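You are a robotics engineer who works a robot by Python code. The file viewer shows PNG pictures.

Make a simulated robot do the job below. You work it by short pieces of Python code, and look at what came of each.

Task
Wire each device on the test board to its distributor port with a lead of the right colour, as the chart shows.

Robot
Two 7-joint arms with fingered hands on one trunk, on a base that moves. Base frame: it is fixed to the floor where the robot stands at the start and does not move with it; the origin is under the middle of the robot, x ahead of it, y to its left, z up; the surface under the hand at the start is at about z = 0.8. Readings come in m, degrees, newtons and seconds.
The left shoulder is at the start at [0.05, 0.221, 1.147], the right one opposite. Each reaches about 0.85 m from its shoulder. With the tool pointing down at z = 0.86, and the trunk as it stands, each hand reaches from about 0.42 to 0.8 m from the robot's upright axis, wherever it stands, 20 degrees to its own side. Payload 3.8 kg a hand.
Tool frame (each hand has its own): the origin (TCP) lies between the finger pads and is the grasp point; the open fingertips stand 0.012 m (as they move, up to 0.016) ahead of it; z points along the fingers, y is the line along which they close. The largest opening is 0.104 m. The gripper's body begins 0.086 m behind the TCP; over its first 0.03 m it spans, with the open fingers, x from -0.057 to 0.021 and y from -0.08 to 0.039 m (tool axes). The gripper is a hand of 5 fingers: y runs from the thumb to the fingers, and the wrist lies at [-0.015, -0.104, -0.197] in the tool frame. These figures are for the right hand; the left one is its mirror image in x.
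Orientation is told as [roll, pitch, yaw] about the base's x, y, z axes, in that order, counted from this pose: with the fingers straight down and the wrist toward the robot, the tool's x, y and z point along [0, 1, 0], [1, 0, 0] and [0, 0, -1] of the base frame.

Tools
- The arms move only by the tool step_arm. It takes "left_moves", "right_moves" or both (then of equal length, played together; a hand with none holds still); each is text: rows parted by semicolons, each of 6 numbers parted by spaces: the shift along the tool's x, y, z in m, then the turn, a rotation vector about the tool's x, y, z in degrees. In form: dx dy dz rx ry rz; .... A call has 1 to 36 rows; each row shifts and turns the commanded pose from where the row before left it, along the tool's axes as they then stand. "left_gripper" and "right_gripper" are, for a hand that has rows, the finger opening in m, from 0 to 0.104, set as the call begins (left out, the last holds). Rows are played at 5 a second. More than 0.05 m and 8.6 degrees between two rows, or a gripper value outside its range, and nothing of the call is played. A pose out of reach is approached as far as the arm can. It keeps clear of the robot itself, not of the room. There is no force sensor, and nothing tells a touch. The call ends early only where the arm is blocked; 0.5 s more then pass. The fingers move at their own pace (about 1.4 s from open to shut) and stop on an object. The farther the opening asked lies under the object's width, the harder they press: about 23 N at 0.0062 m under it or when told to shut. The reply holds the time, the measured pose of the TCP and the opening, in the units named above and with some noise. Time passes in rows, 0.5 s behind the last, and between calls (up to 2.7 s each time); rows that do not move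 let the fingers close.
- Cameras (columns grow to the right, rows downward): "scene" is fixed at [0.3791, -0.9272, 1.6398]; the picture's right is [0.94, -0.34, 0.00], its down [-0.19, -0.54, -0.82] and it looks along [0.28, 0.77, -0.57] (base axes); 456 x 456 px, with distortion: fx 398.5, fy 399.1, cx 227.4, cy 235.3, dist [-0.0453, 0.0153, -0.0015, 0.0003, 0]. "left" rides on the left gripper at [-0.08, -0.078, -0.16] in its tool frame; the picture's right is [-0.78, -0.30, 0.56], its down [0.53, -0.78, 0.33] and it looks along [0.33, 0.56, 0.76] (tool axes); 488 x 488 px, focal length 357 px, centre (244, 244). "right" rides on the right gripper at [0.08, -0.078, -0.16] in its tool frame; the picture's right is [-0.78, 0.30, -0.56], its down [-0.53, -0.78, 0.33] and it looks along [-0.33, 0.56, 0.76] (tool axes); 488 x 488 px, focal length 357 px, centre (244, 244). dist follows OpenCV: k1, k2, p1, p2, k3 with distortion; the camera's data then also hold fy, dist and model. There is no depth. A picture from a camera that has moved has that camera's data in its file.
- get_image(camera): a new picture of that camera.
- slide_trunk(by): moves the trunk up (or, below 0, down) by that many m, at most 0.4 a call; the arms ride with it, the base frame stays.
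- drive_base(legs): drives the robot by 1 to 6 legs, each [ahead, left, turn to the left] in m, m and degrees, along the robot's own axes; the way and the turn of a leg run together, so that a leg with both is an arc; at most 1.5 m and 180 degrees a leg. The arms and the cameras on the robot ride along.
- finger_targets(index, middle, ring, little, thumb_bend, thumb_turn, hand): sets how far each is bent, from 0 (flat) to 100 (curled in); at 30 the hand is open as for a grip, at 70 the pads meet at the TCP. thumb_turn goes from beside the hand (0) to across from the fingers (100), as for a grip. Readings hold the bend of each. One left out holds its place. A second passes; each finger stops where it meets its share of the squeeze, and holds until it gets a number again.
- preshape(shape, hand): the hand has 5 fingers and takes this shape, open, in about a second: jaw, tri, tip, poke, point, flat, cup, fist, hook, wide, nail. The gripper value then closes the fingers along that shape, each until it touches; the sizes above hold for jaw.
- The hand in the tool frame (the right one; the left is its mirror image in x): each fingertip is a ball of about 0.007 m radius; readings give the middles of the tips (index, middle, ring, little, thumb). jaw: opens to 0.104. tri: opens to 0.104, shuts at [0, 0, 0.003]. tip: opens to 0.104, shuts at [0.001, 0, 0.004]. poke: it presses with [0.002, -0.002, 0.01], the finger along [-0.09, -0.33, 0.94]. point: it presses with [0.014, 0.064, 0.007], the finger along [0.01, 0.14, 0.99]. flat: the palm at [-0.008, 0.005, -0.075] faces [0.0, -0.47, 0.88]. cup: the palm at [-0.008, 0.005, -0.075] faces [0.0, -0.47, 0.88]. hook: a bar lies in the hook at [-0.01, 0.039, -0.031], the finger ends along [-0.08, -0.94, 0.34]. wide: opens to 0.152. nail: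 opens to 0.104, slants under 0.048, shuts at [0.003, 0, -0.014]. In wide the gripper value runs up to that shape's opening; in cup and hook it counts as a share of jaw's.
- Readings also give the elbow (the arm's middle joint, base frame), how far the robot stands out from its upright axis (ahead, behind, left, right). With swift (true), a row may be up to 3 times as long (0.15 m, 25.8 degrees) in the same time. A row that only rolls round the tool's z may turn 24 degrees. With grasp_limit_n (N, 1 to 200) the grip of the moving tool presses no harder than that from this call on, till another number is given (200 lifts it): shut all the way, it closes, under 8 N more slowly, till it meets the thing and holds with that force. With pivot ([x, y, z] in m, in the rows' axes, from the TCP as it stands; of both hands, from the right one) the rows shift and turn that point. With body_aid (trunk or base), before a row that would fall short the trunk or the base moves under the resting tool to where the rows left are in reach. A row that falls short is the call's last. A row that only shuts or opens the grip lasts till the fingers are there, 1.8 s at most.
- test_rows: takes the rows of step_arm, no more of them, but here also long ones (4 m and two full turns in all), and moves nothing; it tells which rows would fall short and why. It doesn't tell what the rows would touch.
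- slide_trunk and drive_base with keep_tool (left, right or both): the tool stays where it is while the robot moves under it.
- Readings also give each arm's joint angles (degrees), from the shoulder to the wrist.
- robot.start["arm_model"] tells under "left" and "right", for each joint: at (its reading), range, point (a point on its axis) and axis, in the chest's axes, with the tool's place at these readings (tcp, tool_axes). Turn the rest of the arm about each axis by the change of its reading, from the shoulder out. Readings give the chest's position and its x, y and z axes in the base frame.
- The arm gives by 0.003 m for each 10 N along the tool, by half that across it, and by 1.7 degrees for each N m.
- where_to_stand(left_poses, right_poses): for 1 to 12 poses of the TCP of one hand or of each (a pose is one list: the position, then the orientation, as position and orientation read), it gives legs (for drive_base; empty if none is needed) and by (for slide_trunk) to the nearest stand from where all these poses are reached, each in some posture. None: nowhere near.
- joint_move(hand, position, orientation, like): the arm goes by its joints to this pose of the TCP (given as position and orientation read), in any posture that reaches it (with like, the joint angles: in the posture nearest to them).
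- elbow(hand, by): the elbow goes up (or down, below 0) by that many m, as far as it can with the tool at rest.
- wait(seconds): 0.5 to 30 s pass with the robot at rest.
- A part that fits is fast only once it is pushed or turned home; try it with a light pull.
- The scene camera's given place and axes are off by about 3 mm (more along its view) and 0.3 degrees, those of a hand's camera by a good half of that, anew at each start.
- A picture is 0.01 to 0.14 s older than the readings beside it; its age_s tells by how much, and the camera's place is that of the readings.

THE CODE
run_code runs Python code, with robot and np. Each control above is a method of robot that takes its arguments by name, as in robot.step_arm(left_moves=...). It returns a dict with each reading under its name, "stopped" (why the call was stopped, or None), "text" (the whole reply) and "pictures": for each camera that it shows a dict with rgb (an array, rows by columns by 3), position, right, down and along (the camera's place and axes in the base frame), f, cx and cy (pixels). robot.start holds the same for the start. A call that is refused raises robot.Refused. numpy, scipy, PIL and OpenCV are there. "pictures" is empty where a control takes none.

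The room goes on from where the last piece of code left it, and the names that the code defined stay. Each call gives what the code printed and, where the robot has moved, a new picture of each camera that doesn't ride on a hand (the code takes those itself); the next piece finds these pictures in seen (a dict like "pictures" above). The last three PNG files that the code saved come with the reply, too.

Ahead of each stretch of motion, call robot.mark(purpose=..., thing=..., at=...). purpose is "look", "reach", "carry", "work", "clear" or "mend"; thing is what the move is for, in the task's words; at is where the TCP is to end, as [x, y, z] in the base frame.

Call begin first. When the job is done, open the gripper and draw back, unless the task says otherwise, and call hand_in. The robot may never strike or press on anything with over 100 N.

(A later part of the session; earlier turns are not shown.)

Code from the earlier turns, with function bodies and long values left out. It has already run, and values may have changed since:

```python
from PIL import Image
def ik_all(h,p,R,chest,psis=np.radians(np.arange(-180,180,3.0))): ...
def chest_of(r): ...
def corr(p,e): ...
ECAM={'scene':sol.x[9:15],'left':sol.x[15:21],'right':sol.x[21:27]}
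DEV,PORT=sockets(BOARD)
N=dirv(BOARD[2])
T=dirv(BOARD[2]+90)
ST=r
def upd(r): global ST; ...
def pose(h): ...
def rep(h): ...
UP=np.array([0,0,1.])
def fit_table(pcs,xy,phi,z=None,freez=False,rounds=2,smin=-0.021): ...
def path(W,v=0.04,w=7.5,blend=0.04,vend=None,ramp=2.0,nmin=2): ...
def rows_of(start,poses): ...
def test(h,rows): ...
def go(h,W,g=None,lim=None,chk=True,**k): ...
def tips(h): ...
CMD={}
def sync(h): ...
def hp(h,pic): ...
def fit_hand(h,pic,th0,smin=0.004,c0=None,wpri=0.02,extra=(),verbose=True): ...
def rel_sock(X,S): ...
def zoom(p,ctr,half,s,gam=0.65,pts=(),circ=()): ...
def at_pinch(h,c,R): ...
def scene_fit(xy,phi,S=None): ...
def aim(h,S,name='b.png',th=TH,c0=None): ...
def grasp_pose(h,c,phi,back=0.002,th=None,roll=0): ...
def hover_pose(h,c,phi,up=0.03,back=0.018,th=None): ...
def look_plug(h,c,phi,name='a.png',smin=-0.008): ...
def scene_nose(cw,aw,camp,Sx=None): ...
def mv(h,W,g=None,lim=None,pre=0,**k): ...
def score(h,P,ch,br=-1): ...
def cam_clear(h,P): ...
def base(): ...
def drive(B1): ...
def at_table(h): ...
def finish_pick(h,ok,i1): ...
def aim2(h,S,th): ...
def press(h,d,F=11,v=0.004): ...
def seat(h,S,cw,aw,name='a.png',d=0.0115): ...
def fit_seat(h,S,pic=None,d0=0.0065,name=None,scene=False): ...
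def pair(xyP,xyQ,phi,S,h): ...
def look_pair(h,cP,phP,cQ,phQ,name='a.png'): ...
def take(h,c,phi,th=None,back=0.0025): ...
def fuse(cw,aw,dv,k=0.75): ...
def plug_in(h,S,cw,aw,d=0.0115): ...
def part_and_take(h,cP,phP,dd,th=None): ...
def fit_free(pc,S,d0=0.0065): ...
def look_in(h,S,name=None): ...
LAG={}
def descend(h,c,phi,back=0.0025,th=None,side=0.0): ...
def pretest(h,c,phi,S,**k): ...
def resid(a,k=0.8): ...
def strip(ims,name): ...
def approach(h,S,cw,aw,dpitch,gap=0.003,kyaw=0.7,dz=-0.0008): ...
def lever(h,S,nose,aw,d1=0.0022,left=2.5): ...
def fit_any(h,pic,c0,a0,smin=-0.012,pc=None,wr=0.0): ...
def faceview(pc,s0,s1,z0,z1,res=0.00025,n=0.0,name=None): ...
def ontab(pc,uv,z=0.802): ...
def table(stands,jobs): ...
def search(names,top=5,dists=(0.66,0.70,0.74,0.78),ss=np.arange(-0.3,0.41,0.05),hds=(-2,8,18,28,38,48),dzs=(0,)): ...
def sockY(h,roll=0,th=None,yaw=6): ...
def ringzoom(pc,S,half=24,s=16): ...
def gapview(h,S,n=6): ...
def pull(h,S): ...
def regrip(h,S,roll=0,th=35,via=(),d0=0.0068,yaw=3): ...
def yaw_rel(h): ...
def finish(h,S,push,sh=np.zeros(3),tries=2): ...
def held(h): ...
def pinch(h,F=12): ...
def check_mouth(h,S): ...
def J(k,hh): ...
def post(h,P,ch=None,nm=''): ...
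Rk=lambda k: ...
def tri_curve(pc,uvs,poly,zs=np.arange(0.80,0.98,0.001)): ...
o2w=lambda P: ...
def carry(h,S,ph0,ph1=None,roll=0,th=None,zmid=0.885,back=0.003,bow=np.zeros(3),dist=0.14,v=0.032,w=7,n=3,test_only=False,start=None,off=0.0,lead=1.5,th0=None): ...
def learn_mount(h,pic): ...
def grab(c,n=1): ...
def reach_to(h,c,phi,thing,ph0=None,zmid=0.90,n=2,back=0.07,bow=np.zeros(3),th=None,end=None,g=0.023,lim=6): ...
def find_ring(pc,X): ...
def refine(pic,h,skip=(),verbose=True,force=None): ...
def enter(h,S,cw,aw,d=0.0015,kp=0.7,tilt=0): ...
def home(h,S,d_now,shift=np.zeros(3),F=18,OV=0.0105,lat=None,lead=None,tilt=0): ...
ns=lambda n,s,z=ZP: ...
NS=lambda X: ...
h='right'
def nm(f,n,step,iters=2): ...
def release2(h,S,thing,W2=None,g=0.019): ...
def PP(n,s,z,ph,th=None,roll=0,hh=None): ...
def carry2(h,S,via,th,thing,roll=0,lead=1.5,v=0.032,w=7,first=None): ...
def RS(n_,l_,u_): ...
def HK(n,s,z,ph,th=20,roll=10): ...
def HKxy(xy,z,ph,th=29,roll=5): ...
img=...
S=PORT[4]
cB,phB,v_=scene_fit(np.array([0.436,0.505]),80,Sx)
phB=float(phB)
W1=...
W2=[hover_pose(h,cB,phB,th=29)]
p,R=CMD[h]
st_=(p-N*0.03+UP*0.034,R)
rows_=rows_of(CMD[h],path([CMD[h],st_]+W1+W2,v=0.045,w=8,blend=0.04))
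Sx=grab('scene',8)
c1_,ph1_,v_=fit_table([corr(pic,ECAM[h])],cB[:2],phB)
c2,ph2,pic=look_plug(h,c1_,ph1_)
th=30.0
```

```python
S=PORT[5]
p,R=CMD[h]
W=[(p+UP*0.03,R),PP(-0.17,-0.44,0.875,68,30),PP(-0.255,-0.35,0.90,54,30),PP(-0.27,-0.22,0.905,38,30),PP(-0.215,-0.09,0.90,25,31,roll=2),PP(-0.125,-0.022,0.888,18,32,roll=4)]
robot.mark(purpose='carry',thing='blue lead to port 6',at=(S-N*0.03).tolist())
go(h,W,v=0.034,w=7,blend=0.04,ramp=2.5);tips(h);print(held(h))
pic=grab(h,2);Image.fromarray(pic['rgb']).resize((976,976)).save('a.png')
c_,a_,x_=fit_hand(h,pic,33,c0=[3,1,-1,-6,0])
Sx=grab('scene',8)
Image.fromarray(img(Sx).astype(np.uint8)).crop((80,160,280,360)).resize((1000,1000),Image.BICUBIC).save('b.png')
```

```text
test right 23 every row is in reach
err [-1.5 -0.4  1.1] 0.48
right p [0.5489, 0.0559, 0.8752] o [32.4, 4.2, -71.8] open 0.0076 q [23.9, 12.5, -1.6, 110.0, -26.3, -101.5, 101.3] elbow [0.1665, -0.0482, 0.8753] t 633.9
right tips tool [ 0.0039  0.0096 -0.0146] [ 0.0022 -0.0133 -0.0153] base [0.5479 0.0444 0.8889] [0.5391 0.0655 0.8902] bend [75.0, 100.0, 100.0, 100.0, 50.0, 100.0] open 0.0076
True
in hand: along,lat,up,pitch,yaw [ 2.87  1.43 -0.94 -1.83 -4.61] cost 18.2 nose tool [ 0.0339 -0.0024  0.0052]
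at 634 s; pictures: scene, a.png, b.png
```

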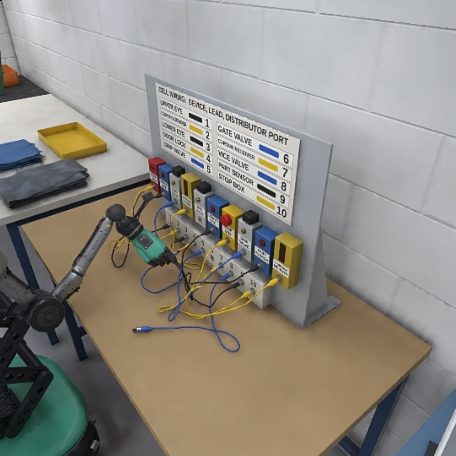

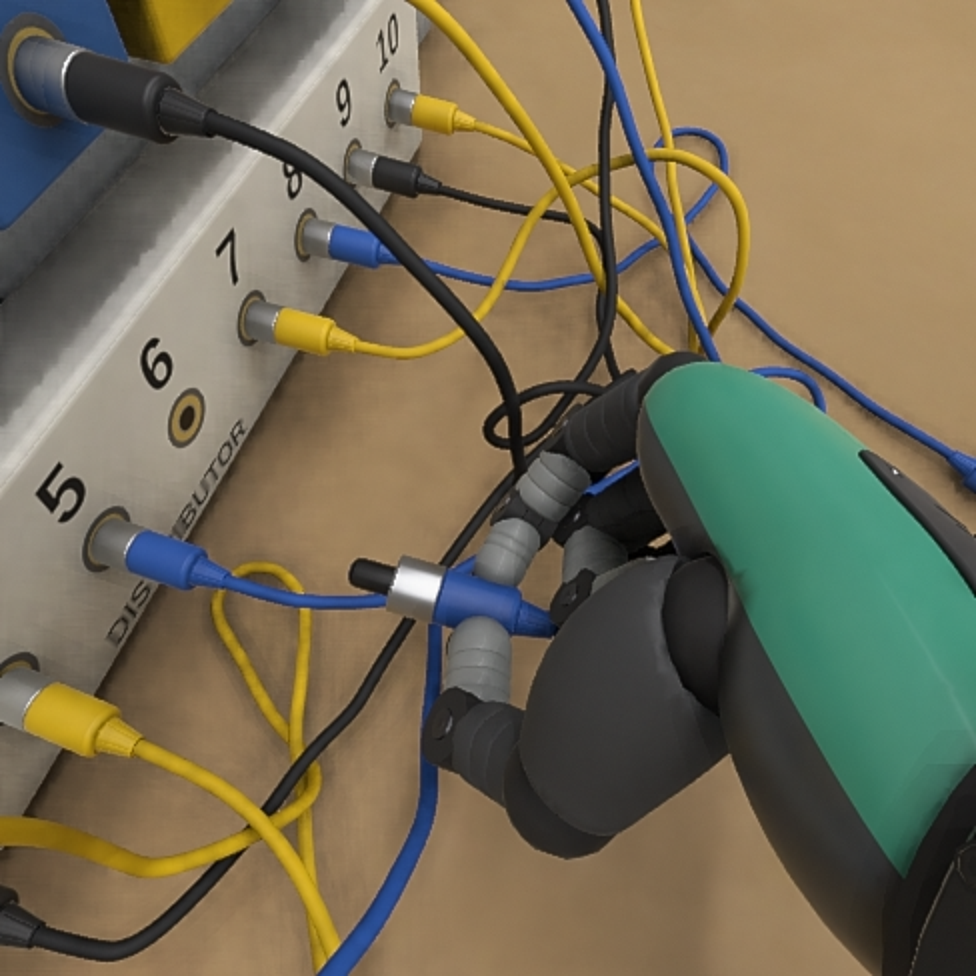

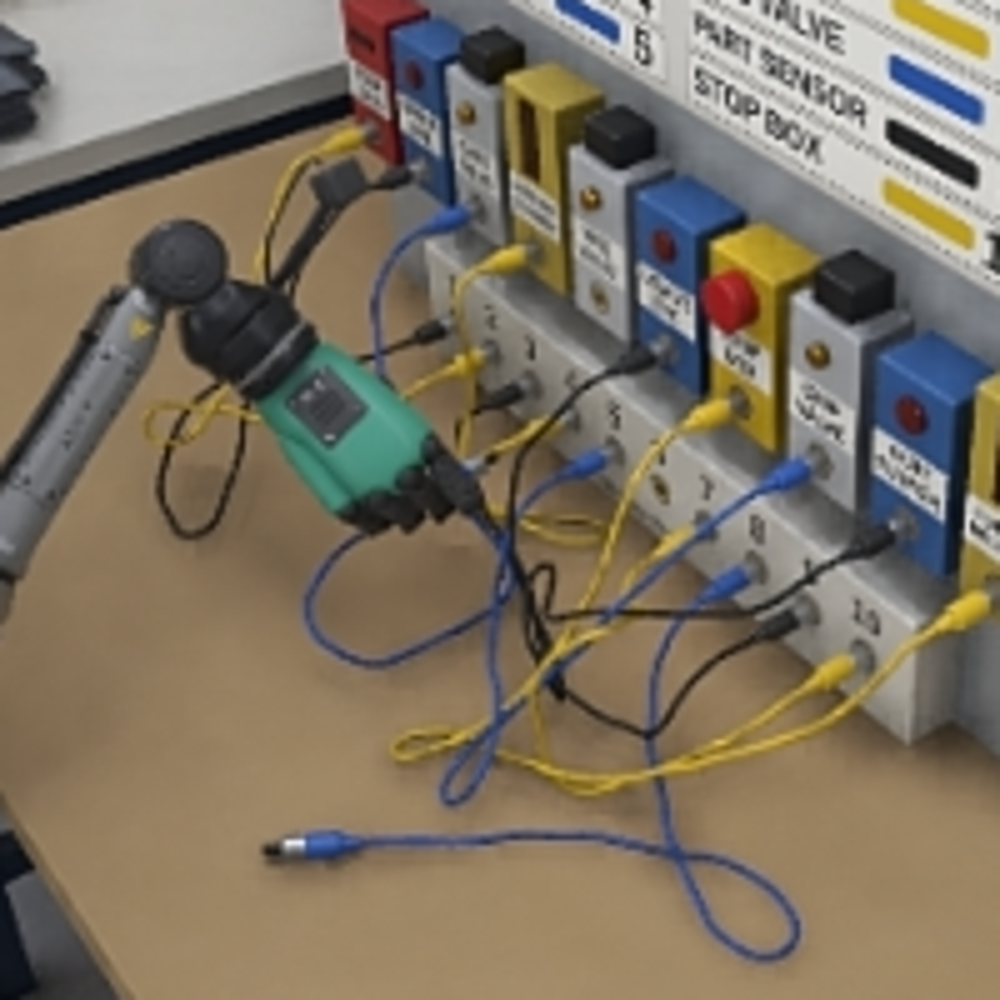

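```python
q_,E_,mg_,PS_=ik_all(h,CMD[h][0],CMD[h][1],chest_of(ST))
m_=(q_[:,5]<0)&(q_[:,0]>-66)&(mg_>-8)
for i in np.where(m_)[0][::3]: print(round(PS_[i]),np.round(q_[i]).astype(int),np.round(E_[i],2),round(mg_[i]),round(NS(E_[i])[0],2))
```

```text
-141 [134 -28 154 110 142  -7 160] [0.19 0.18 1.28] -7 -0.42
-36 [ 33 -28  26 110 -58 -76  74] [0.11 0.13 0.92] -5 -0.52
-27 [ 29 -21  20 110 -53 -82  78] [0.11 0.1  0.9 ] 2 -0.52
-18 [ 27 -14  15 110 -48 -87  82] [0.12 0.07 0.88] 9 -0.52
-9 [ 25  -6  10 110 -42 -92  87] [0.13 0.03 0.88] 17 -0.52
0 [ 24   1   5 110 -36 -96  93] [ 0.15 -0.    0.87] 19 -0.52
9 [  24    9    0  110  -29 -100   99] [ 0.16 -0.03  0.88] 15 -0.52
18 [  24   17   -4  110  -22 -103  105] [ 0.18 -0.07  0.88] 12 -0.51
27 [  25   24   -9  110  -15 -106  112] [ 0.2 -0.1  0.9] 9 -0.5
36 [  27   32  -15  110   -7 -107  119] [ 0.21 -0.12  0.92] 8 -0.5
45 [  30   39  -21  110    1 -107  126] [ 0.23 -0.15  0.94] 8 -0.49
54 [  35   46  -29  110    8 -107  133] [ 0.24 -0.17  0.97] 8 -0.48
63 [  41   53  -39  110   16 -105  140] [ 0.26 -0.18  1.  ] 10 -0.47
72 [  51   58  -51  110   23 -103  147] [ 0.27 -0.19  1.03] 12 -0.46
81 [  64   62  -67  110   30 -100  154] [ 0.28 -0.19  1.06] 15 -0.45
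90 [ 81  64 -87 110  37 -96 159] [ 0.29 -0.19  1.1 ] 13 -0.44
99 [  98   63 -107  110   43  -91  165] [ 0.3  -0.19  1.14] 7 -0.43
108 [ 112   60 -124  110   49  -87  170] [ 0.31 -0.18  1.17] 2 -0.42
117 [ 123   55 -138  110   54  -81  174] [ 0.31 -0.16  1.2 ] -2 -0.42
126 [ 131   48 -148  110   59  -75  178] [ 0.31 -0.14  1.23] -6 -0.41
111 [-64 122  51 110  50 -85 171] [ 0.31 -0.17  1.18] 1 -0.42
120 [-54 127  38 110  55 -79 175] [ 0.31 -0.15  1.21] -3 -0.41
129 [-48 134  29 110  60 -73 179] [ 0.31 -0.13  1.24] -7 -0.41
138 [ -43  141   21  110   65  -67 -177] [ 0.31 -0.11  1.27] -5 -0.4
147 [ -40  148   15  110   69  -61 -174] [ 0.3  -0.08  1.29] -2 -0.4
at 634 s; pictures: none, as the robot has not moved
```

```python
upd(robot.elbow(hand='right',by=0.19));rep(h);print(np.round((pose(h)[0]-CMD[h][0])*1e3,1))
assert ST['right_elbow'][2]>0.98
sync(h)
th=33.0
Ri=sockY(h,5,th,1.5);pre=S-N*0.047
W=[at_pinch(h,pre-N*0.04+T*0.03+UP*0.026,Ri),at_pinch(h,pre-N*0.012+T*0.006+UP*0.009,Ri),at_pinch(h,pre,Ri)]
print([cam_clear(h,w) for w in W])
go(h,W,v=0.02,w=6,blend=0.015,ramp=2);tips(h)
cw,aw,pic=aim(h,S,th=th,c0=list(x_),name='c.png');dv=scene_nose(cw,aw,pic['position'])
Image.fromarray(pic['rgb']).resize((976,976)).save('b.png')
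```

```text
right p [0.5495, 0.0559, 0.8742] o [32.3, 4.1, -72.0] open 0.0076 q [64.9, 62.7, -68.1, 110.1, 30.7, -99.7, 154.1] elbow [0.2846, -0.1982, 1.0643] t 636.1
[-0.9 -0.4  0.1]
[array([-0.0863, -0.0612,  1.0543]), array([-0.0583, -0.0372,  1.0373]), array([-0.0463, -0.0312,  1.0283])]
test right 8 every row is in reach
err [-0.4  0.4  0.5] 0.56
right p [0.6387, 0.0364, 0.8366] o [32.5, 4.8, -73.0] open 0.0066 q [65.8, 55.8, -68.9, 86.9, 28.7, -85.6, 146.7] elbow [0.2949, -0.1673, 1.0511] t 638.0
right tips tool [ 0.005   0.0094 -0.0136] [ 0.0018 -0.0124 -0.0148] base [0.6388 0.0254 0.8499] [0.6293 0.0453 0.851 ] bend [75.0, 100.0, 100.0, 100.0, 50.0, 100.0] open 0.0066
sockets [15] cam fix [-0.5  0.1 -0.1  0.1  0.3 -0. ] res [[-0.1, 0.0]]
in hand: along,lat,up,pitch,yaw [ 3.45  0.68 -1.51 -3.44 -5.05] cost 6.77 nose tool [ 0.0347 -0.0032  0.0055]
target seen True nose rel (n,left,up) [-9.6  3.1  1. ] axis left,up [3.4 3.4] hand-cmd [-0.2  1.6  0.6]
scene: blob off px [ 0.01 -0.23] -> along ray mm -0.71 J 0.28
at 638 s; pictures: scene, c.png, b.png
```

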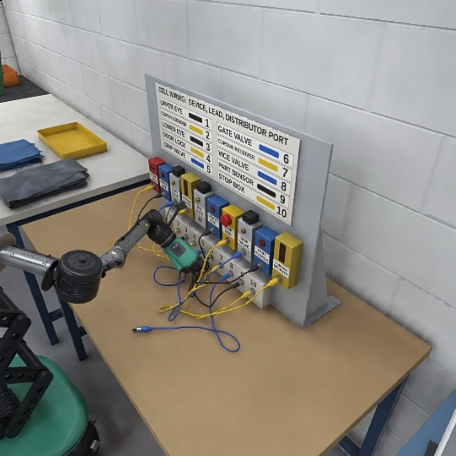

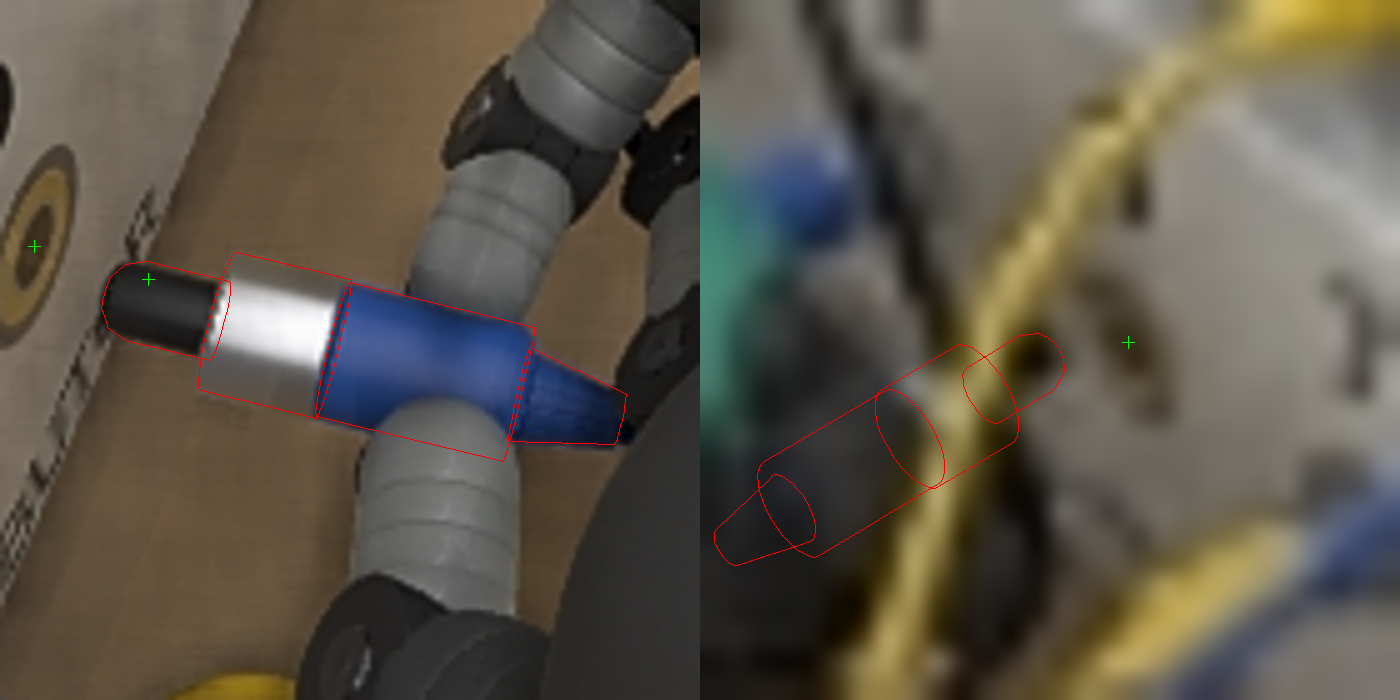

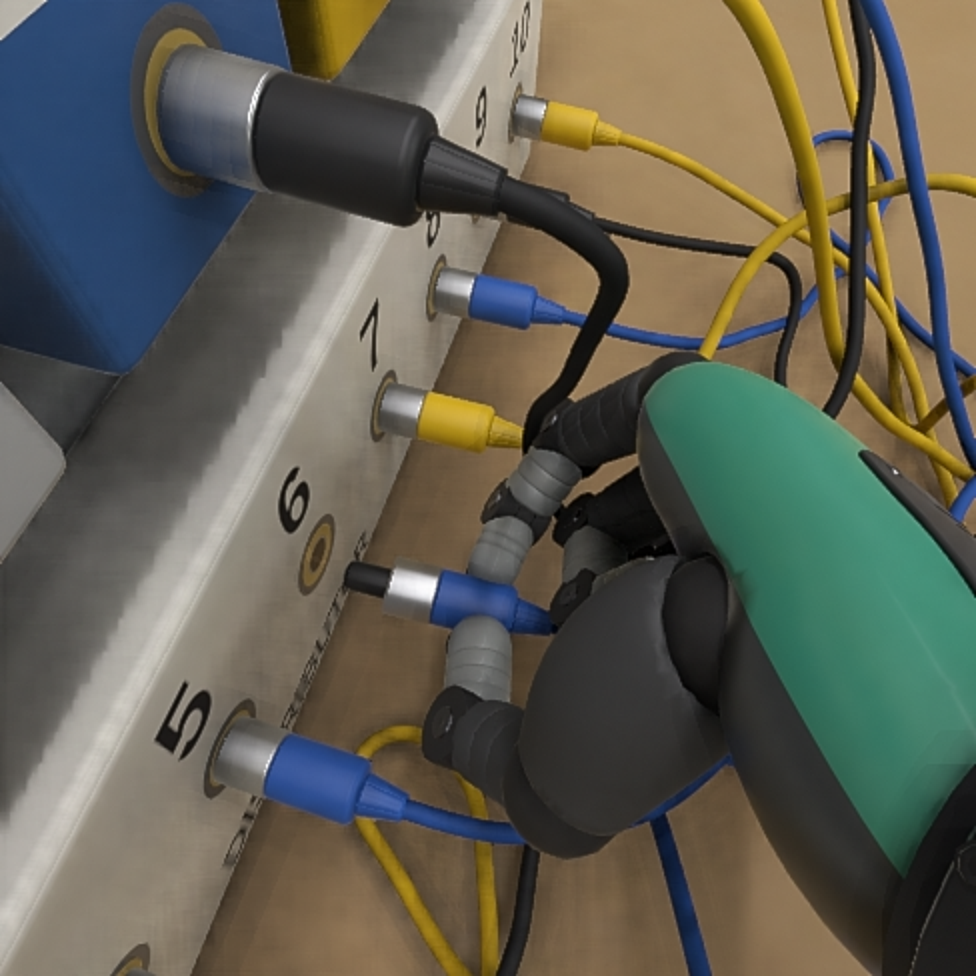

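```python
pc=corr(pic,ECAM[h]);p,R=hp(h,pic)
def ray_(pc,uv):
    d=np.array(pc['along'])+np.array(pc['right'])*(uv[0]-pc['cx'])/pc['f']+np.array(pc['down'])*(uv[1]-pc['cy'])/pc['f'];return d/np.linalg.norm(d)
for nm_,uv in [('tip',(500,565)),('DIP',(520,505)),('mid',(548,478)),('PIP',(575,440)),('prox',(610,410)),('MCP',(670,385))]:
    d=ray_(pc,np.array(uv)/2);o=np.array(pc['position'])
    for x0 in (0.005,0.010):
        t=(x0-(R.T@(o-p))[0])/(R.T@d)[0];X=o+d*t;print(nm_,x0,np.round(R.T@(X-p)*1e3,1),'rel port 6 at seat (n,left,up)',rel_sock(X+N*0.025,S))
zoom(pc,p+R@np.array([0.005,0.04,-0.025]),70,7,gam=0.6).save('a.png')
Sx=grab('scene',8)
Image.fromarray(img(Sx).astype(np.uint8)).crop((150,215,250,315)).resize((1000,1000),Image.BICUBIC).save('b.png')
```

```text
tip 0.005 [  5.   10.7 -15.9] rel port 6 at seat (n,left,up) [-21.9 -10.4   1.8]
tip 0.01 [ 10.    4.9 -25.6] rel port 6 at seat (n,left,up) [-22.8  -5.4  13.2]
DIP 0.005 [  5.   30.4 -15.6] rel port 6 at seat (n,left,up) [-22.2 -29.9  -0.1]
DIP 0.01 [ 10.   23.2 -25.3] rel port 6 at seat (n,left,up) [-23.1 -23.7  11.4]
mid 0.005 [  5.   35.4 -25.9] rel port 6 at seat (n,left,up) [-27.9 -35.5   8.1]
mid 0.01 [ 10.   27.9 -35. ] rel port 6 at seat (n,left,up) [-28.4 -28.9  19.1]
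PIP 0.005 [  5.   45.1 -33.5] rel port 6 at seat (n,left,up) [-32.3 -45.6  13.7]
PIP 0.01 [ 10.   36.9 -42.1] rel port 6 at seat (n,left,up) [-32.5 -38.3  24.3]
prox 0.005 [  5.   49.  -45.9] rel port 6 at seat (n,left,up) [-39.  -50.3  23.8]
prox 0.01 [ 10.   40.6 -53.6] rel port 6 at seat (n,left,up) [-38.8 -42.7  33.7]
MCP 0.005 [  5.   44.7 -67.2] rel port 6 at seat (n,left,up) [-50.4 -47.2  42. ]
MCP 0.01 [ 10.   36.6 -73.5] rel port 6 at seat (n,left,up) [-49.4 -39.8  50.7]
at 638 s; pictures: a.png, b.png
```

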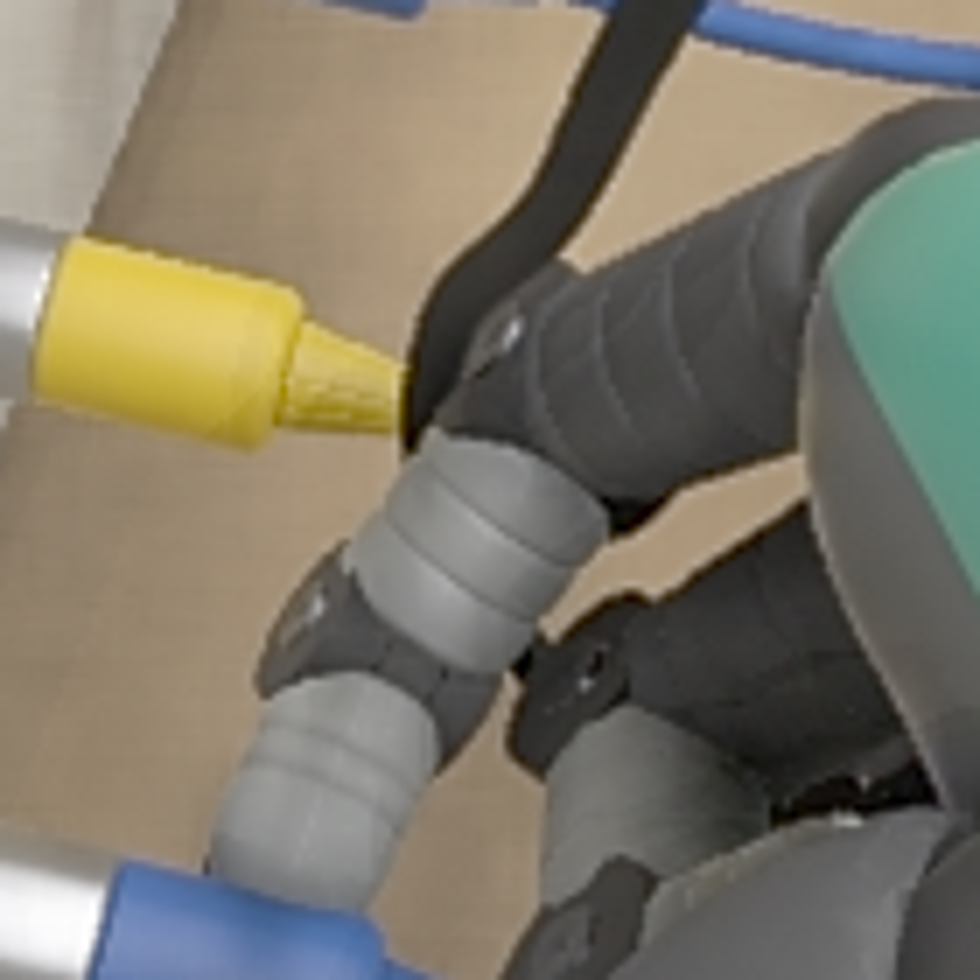

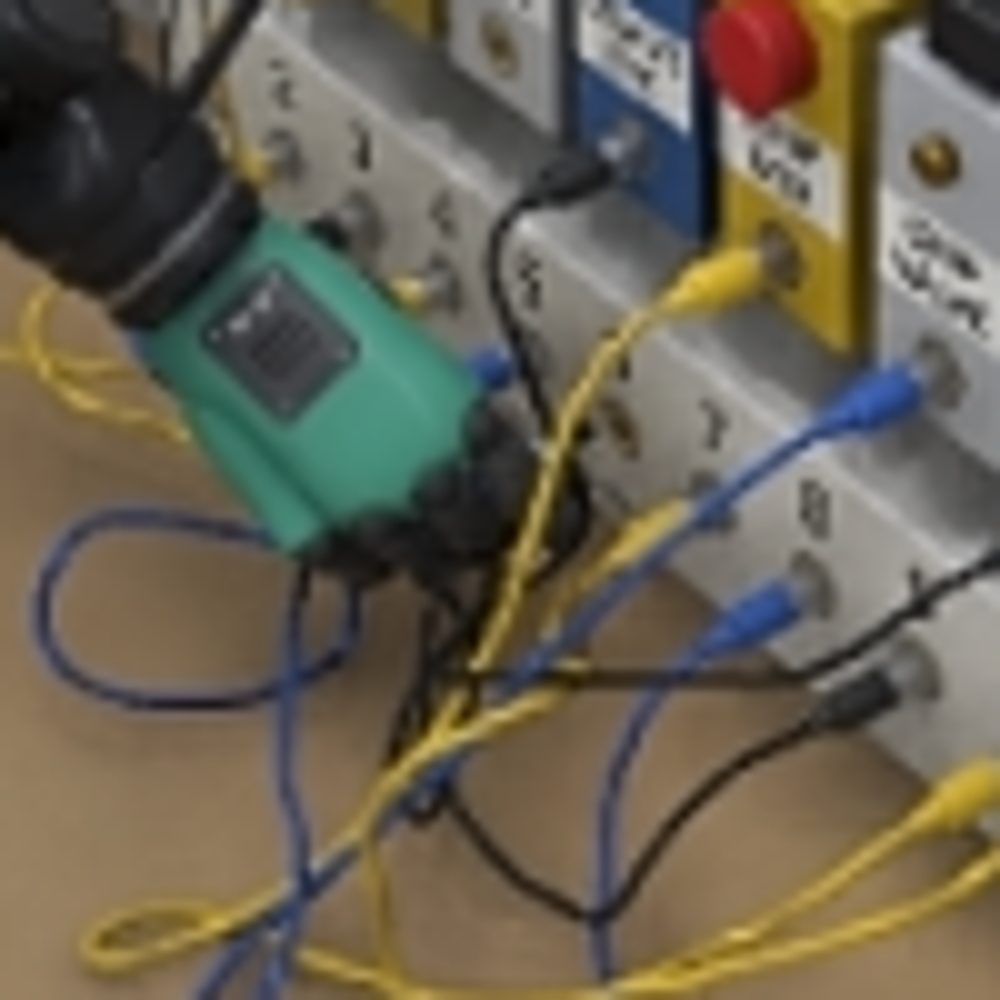

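```python
for nm_,uv in [('tip',(478,650)),('IP',(462,728)),('prox',(495,765)),('MCP',(560,815))]:
    d=ray_(pc,np.array(uv)/2);o=np.array(pc['position'])
    for x0 in (0.0,0.003):
        t=(x0-(R.T@(o-p))[0])/(R.T@d)[0];X=o+d*t;r_=rel_sock(X+N*0.025,S);print(nm_,x0,np.round(R.T@(X-p)*1e3,1),r_,'to port 5 axis',round(np.hypot(r_[1]-50,r_[2]),1))
```

```text
tip 0.0 [ 0.  -9.9 -9.8] [-22.4  10.9  -4.2] to port 5 axis 39.3
tip 0.003 [  3.  -12.4 -15.5] [-22.9  12.8   2.4] to port 5 axis 37.3
IP 0.0 [  0.  -30.5 -14.6] [-24.5  31.1   1.6] to port 5 axis 19.0
IP 0.003 [  3.  -32.2 -20.2] [-24.9  32.3   8. ] to port 5 axis 19.4
prox 0.0 [  0.  -39.7 -32.8] [-34.1  39.2  17.6] to port 5 axis 20.6
prox 0.003 [  3.  -41.1 -37.7] [-34.1  40.1  23.4] to port 5 axis 25.4
MCP 0.0 [ -0.  -49.  -57.2] [-47.   47.1  38.9] to port 5 axis 39.0
MCP 0.003 [  3.  -50.1 -61.1] [-46.6  47.7  43.9] to port 5 axis 44.0
at 638 s; pictures: none, as the robot has not moved
```

```python
cw2,aw2=fuse(cw,aw,dv,k=0.6)
a2,dd=enter(h,S,cw2,aw2,d=0.002,kp=0.1);print(dd)
pic=grab(h,2);Image.fromarray(pic['rgb']).resize((976,976)).save('b.png')
```

```text
pitch share 0.1 lead 4.4 axis after [0.7 3.5] camera at seat [-0.0197 -0.0297  1.0271] at mouth [-0.0307 -0.0297  1.0271]
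no sockets seen lag 2.0 tipmid [-36.8  -0.5  -0.5] open 0.0065 no sockets seen depth 0.4 yaw,pitch [2.1 2.7] lat 0.1 cost 6.7 tipmid-centre [-3.2  0.6  1.1] nsock 0
no sockets seen cmd pinch [-35.5  -1.3  -1.2]
0.0003705777669986267
at 640 s; pictures: scene, a.png, b.png
```

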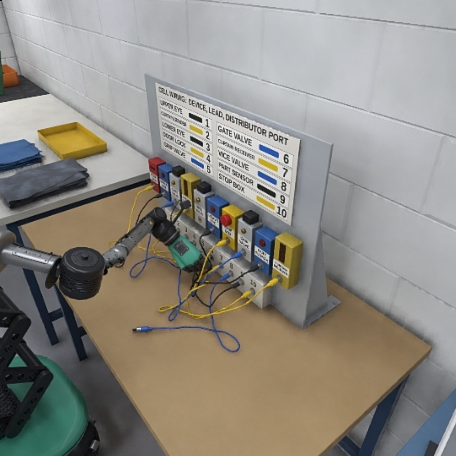

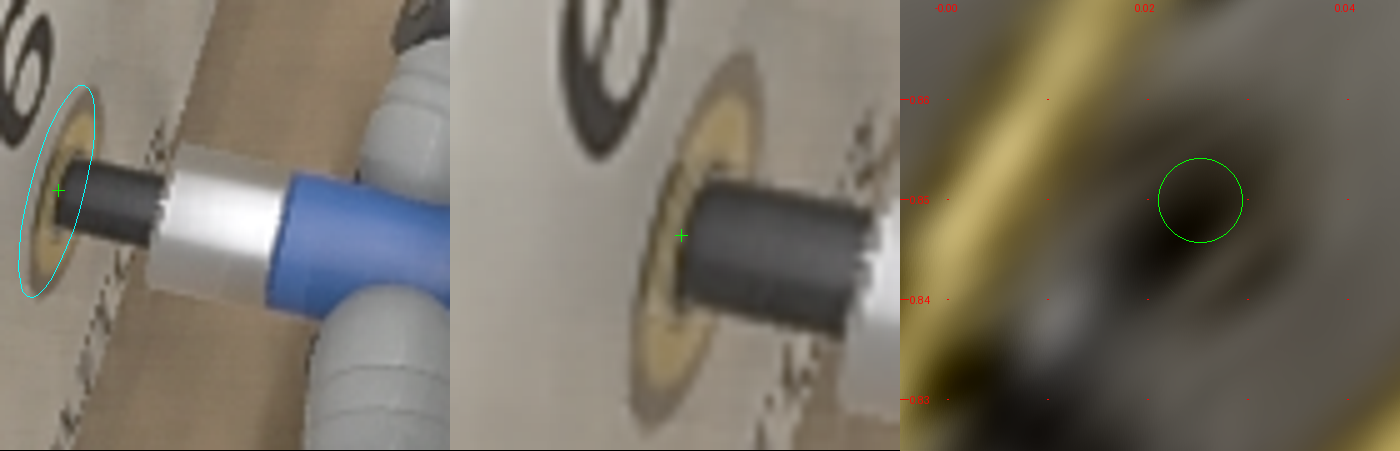

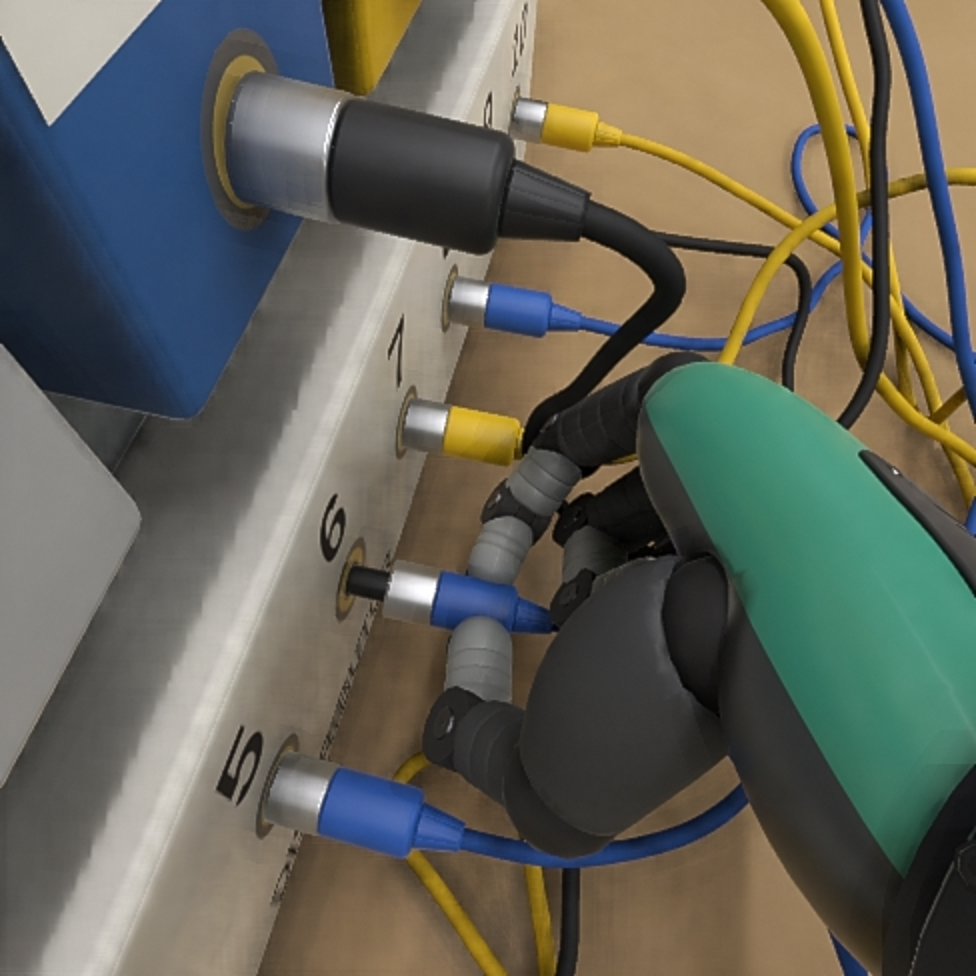

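```python
R_=CMD[h][1]
mv(h,[RS(-34.6,-1.5,-0.3),RS(-31.6,-0.8,0.6)],v=0.0025,blend=0.001,ramp=1)
c_,a_,dd=check_mouth(h,S);Image.open('a.png').save('b.png')
pic=grab(h,2);Image.fromarray(pic['rgb']).resize((976,976)).save('c.png')
if dd>0.003 and LAG[h]<2.5: ok=home(h,S,dd,UP*0.0003,OV=0.0106,tilt=0.5)
```

```text
no sockets seen lag 2.2 tipmid [-33.6  -0.7   0.2] open 0.0065 no sockets seen depth 3.0 yaw,pitch [1.6 1. ] lat -0.2 cost 6.6 tipmid-centre [-2.6  0.4  0.7] nsock 0
no sockets seen cmd pinch [-31.6  -0.8   0.6]
thumb lead 4.4 -> 4.4 lateral step 1.7 up 0.3
camera at seat [-0.0168 -0.0311  1.0283]
no sockets seen lag 8.9 tipmid [-22.1   0.6   0.7] open 0.0072 no sockets seen depth 11.5 yaw,pitch [-0.2  0.6] lat 0.1 cost 6.0 tipmid-centre [0.4 0.4 1. ] nsock 0
   cmd pinch [-12.8   0.9   0.9] index ahead 4.6
no sockets seen lag -1.0 tipmid [-25.8   1.2   1.9] open 0.0073 no sockets seen depth 10.6 yaw,pitch [-3.  -3.3] lat -0.2 cost 5.5 tipmid-centre [-2.5  0.1  0.5] nsock 0
HOME camera [-0.0235 -0.0299  1.0304]
at 644 s; pictures: scene, b.png, c.png, a.png
```

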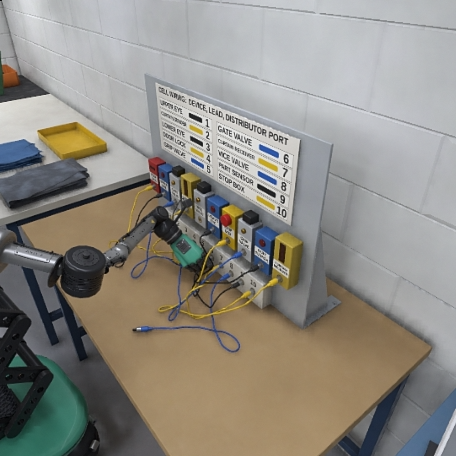

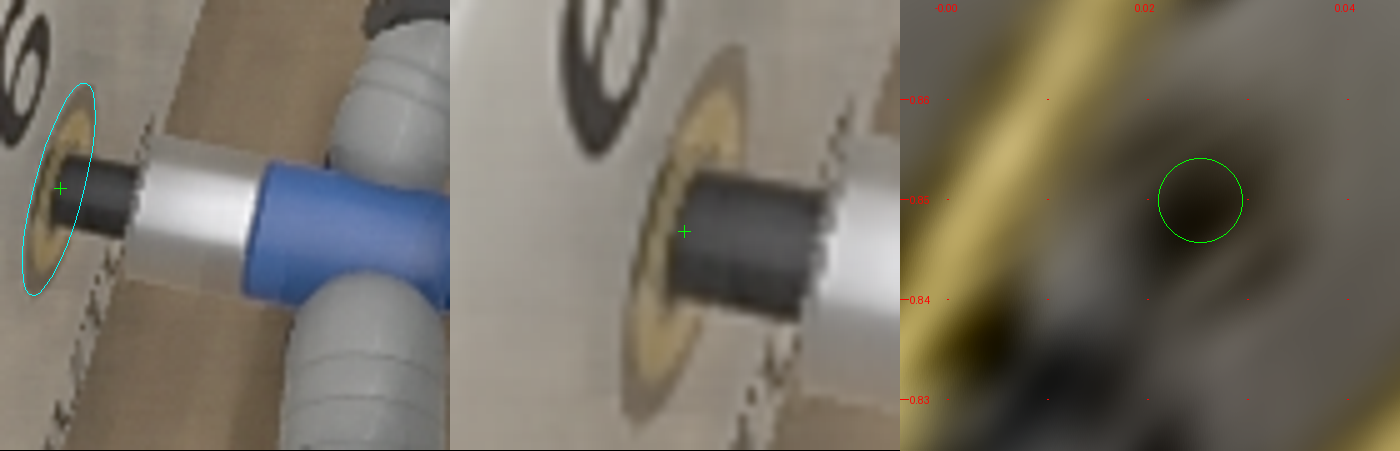

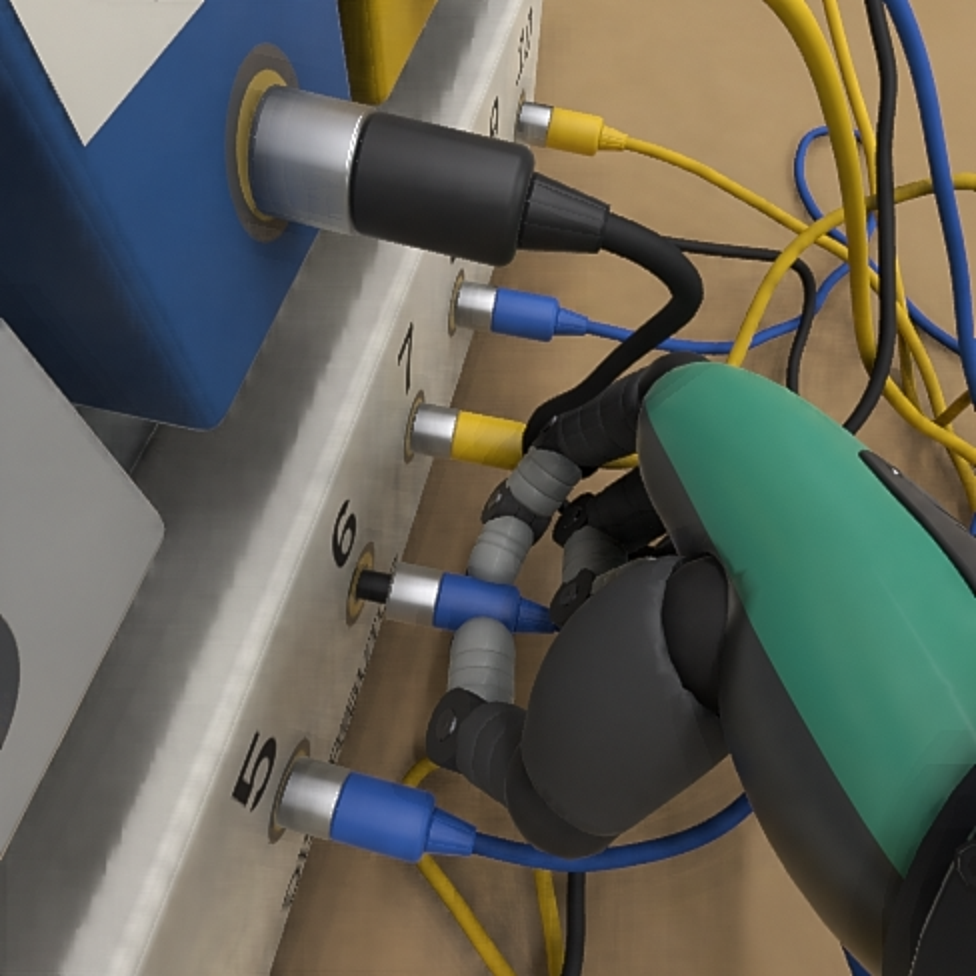

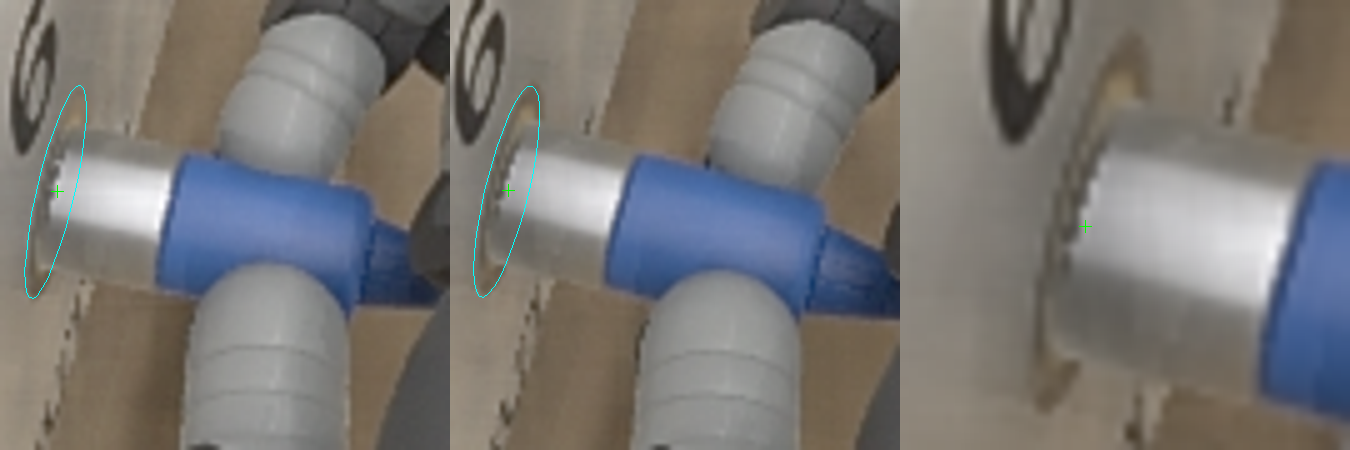

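```python
pic=grab(h,8);pc=corr(pic,ECAM[h])
for i_ in (4,5,7): print('port',i_+1,end=' ');fit_seat(h,PORT[i_],pic=pic,d0=0.0112)
ims=[zoom(pc,PORT[i_]-N*0.004,22,11,gam=0.7,pts=[PORT[i_]]) for i_ in (4,5,6)]
strip(ims,'a.png')
Image.fromarray(pic['rgb']).resize((976,976)).save('b.png')
```

```text
port 5 no sockets seen depth 11.4 yaw,pitch [-1.2  0.3] lat -0.2 cost 6.0 tipmid-centre [ -3.2 -49.1   2. ] nsock 0
port 6 no sockets seen depth 10.6 yaw,pitch [-2.8 -3.3] lat -0.2 cost 5.4 tipmid-centre [-2.5  0.2  0.6] nsock 0
port 8 no sockets seen depth 10.9 yaw,pitch [4.4 2.4] lat -0.8 cost 7.2 tipmid-centre [ -2.8 103.7   2.8] nsock 0
at 644 s; pictures: a.png, b.png
```

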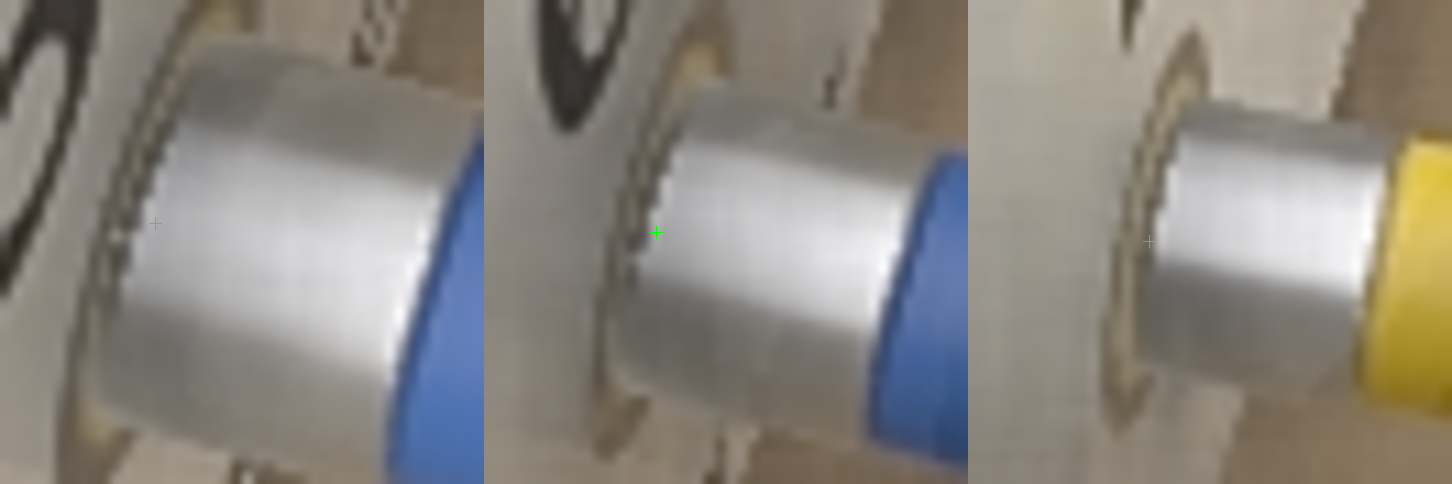

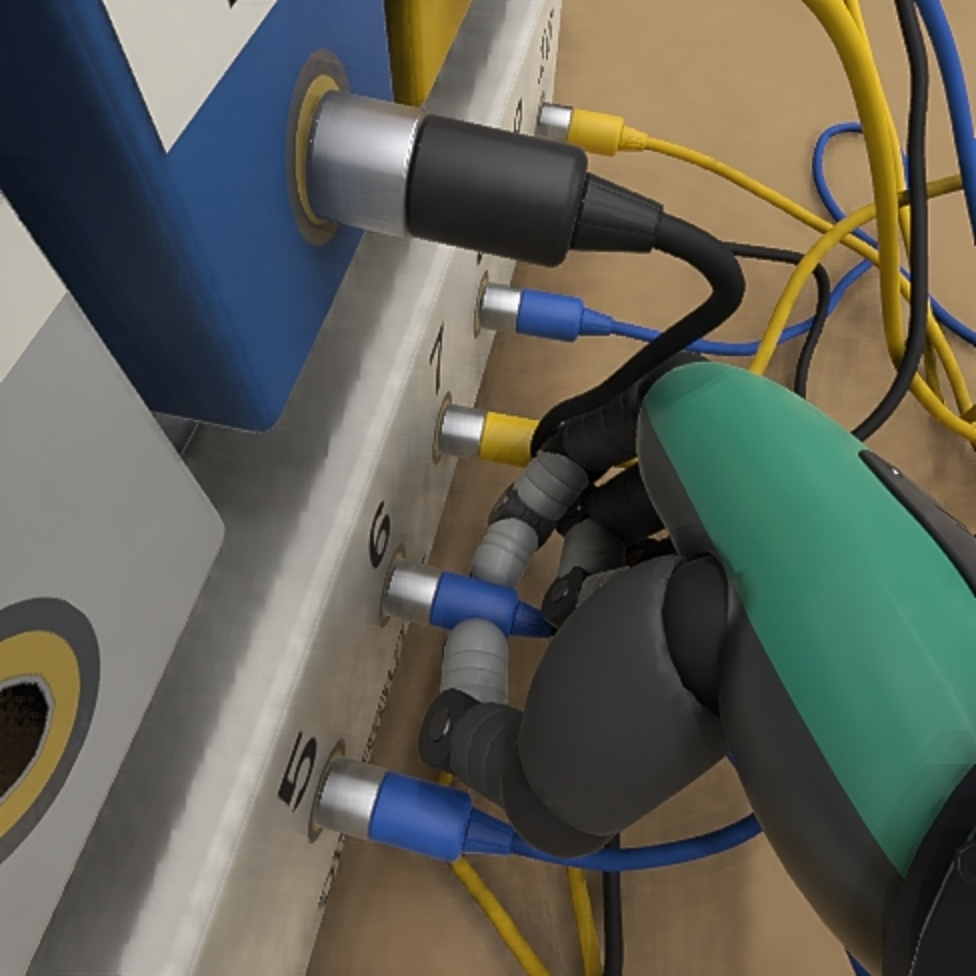

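```python
Sx=grab('scene',8)
cB,phB,v_=scene_fit(np.array([0.423,-0.137]),172,Sx);phB=float(phB);print(cB,phB,v_,NS(cB))
W=[PP(-0.11,-0.01,0.91,28,31,roll=3),PP(-0.185,-0.015,0.945,70,29),PP(-0.255,0.05,0.93,122,28.5),hover_pose(h,cB,phB,th=28.5)]
p,R=CMD[h];st_=(p-N*0.03+UP*0.034,R)
rows_=rows_of(CMD[h],path([CMD[h],st_]+W,v=0.045,w=8.3,blend=0.04));assert test(h,rows_)
print([round(score(h,w,chest_of(ST))) for w in W],[cam_clear(h,w) for w in W])
release2(h,S,'')
robot.mark(purpose='reach',thing='free plug of the blue lead',at=grasp_pose(h,cB,phB)[0].tolist())
go(h,W,g=0.023,lim=6,v=0.045,w=8.3,blend=0.04)
c2,ph2,pic=look_plug(h,cB,phB)
Image.fromarray(pic['rgb']).resize((976,976)).save('b.png')
Sx=grab('scene',8)
Image.fromarray(img(Sx).astype(np.uint8)).crop((90,170,290,370)).resize((1000,1000),Image.BICUBIC).save('c.png')
```

```text
[ 0.4219 -0.1393  0.8073] 167.30670932275757 4.6429373969597165 [-0.303  0.123]
test right 24 every row is in reach
[24, 13, 33, 30] [array([-0.1149, -0.0726,  1.0862]), array([-0.2339, -0.0684,  1.1174]), array([-0.3162,  0.0732,  1.1049]), array([-0.3127,  0.1934,  1.0119])]
test right 23 every row is in reach
err [ 0.8 -2.1  0.1] 0.3
right p [0.4382, -0.1441, 0.8229] o [28.7, -0.2, 77.4] open 0.0237 q [73.7, 86.7, -91.3, 68.3, 143.8, -81.2, -73.8] elbow [0.2179, -0.2792, 1.1222] t 651.7
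plug [ 0.4222 -0.1406  0.8073] 167.8 cost 4.7 moved [ 0.3 -1.2  0. ] 0.5 cmd-hand [-1.9  2.5 -0.5]
at 652 s; pictures: scene, a.png, b.png, c.png
```

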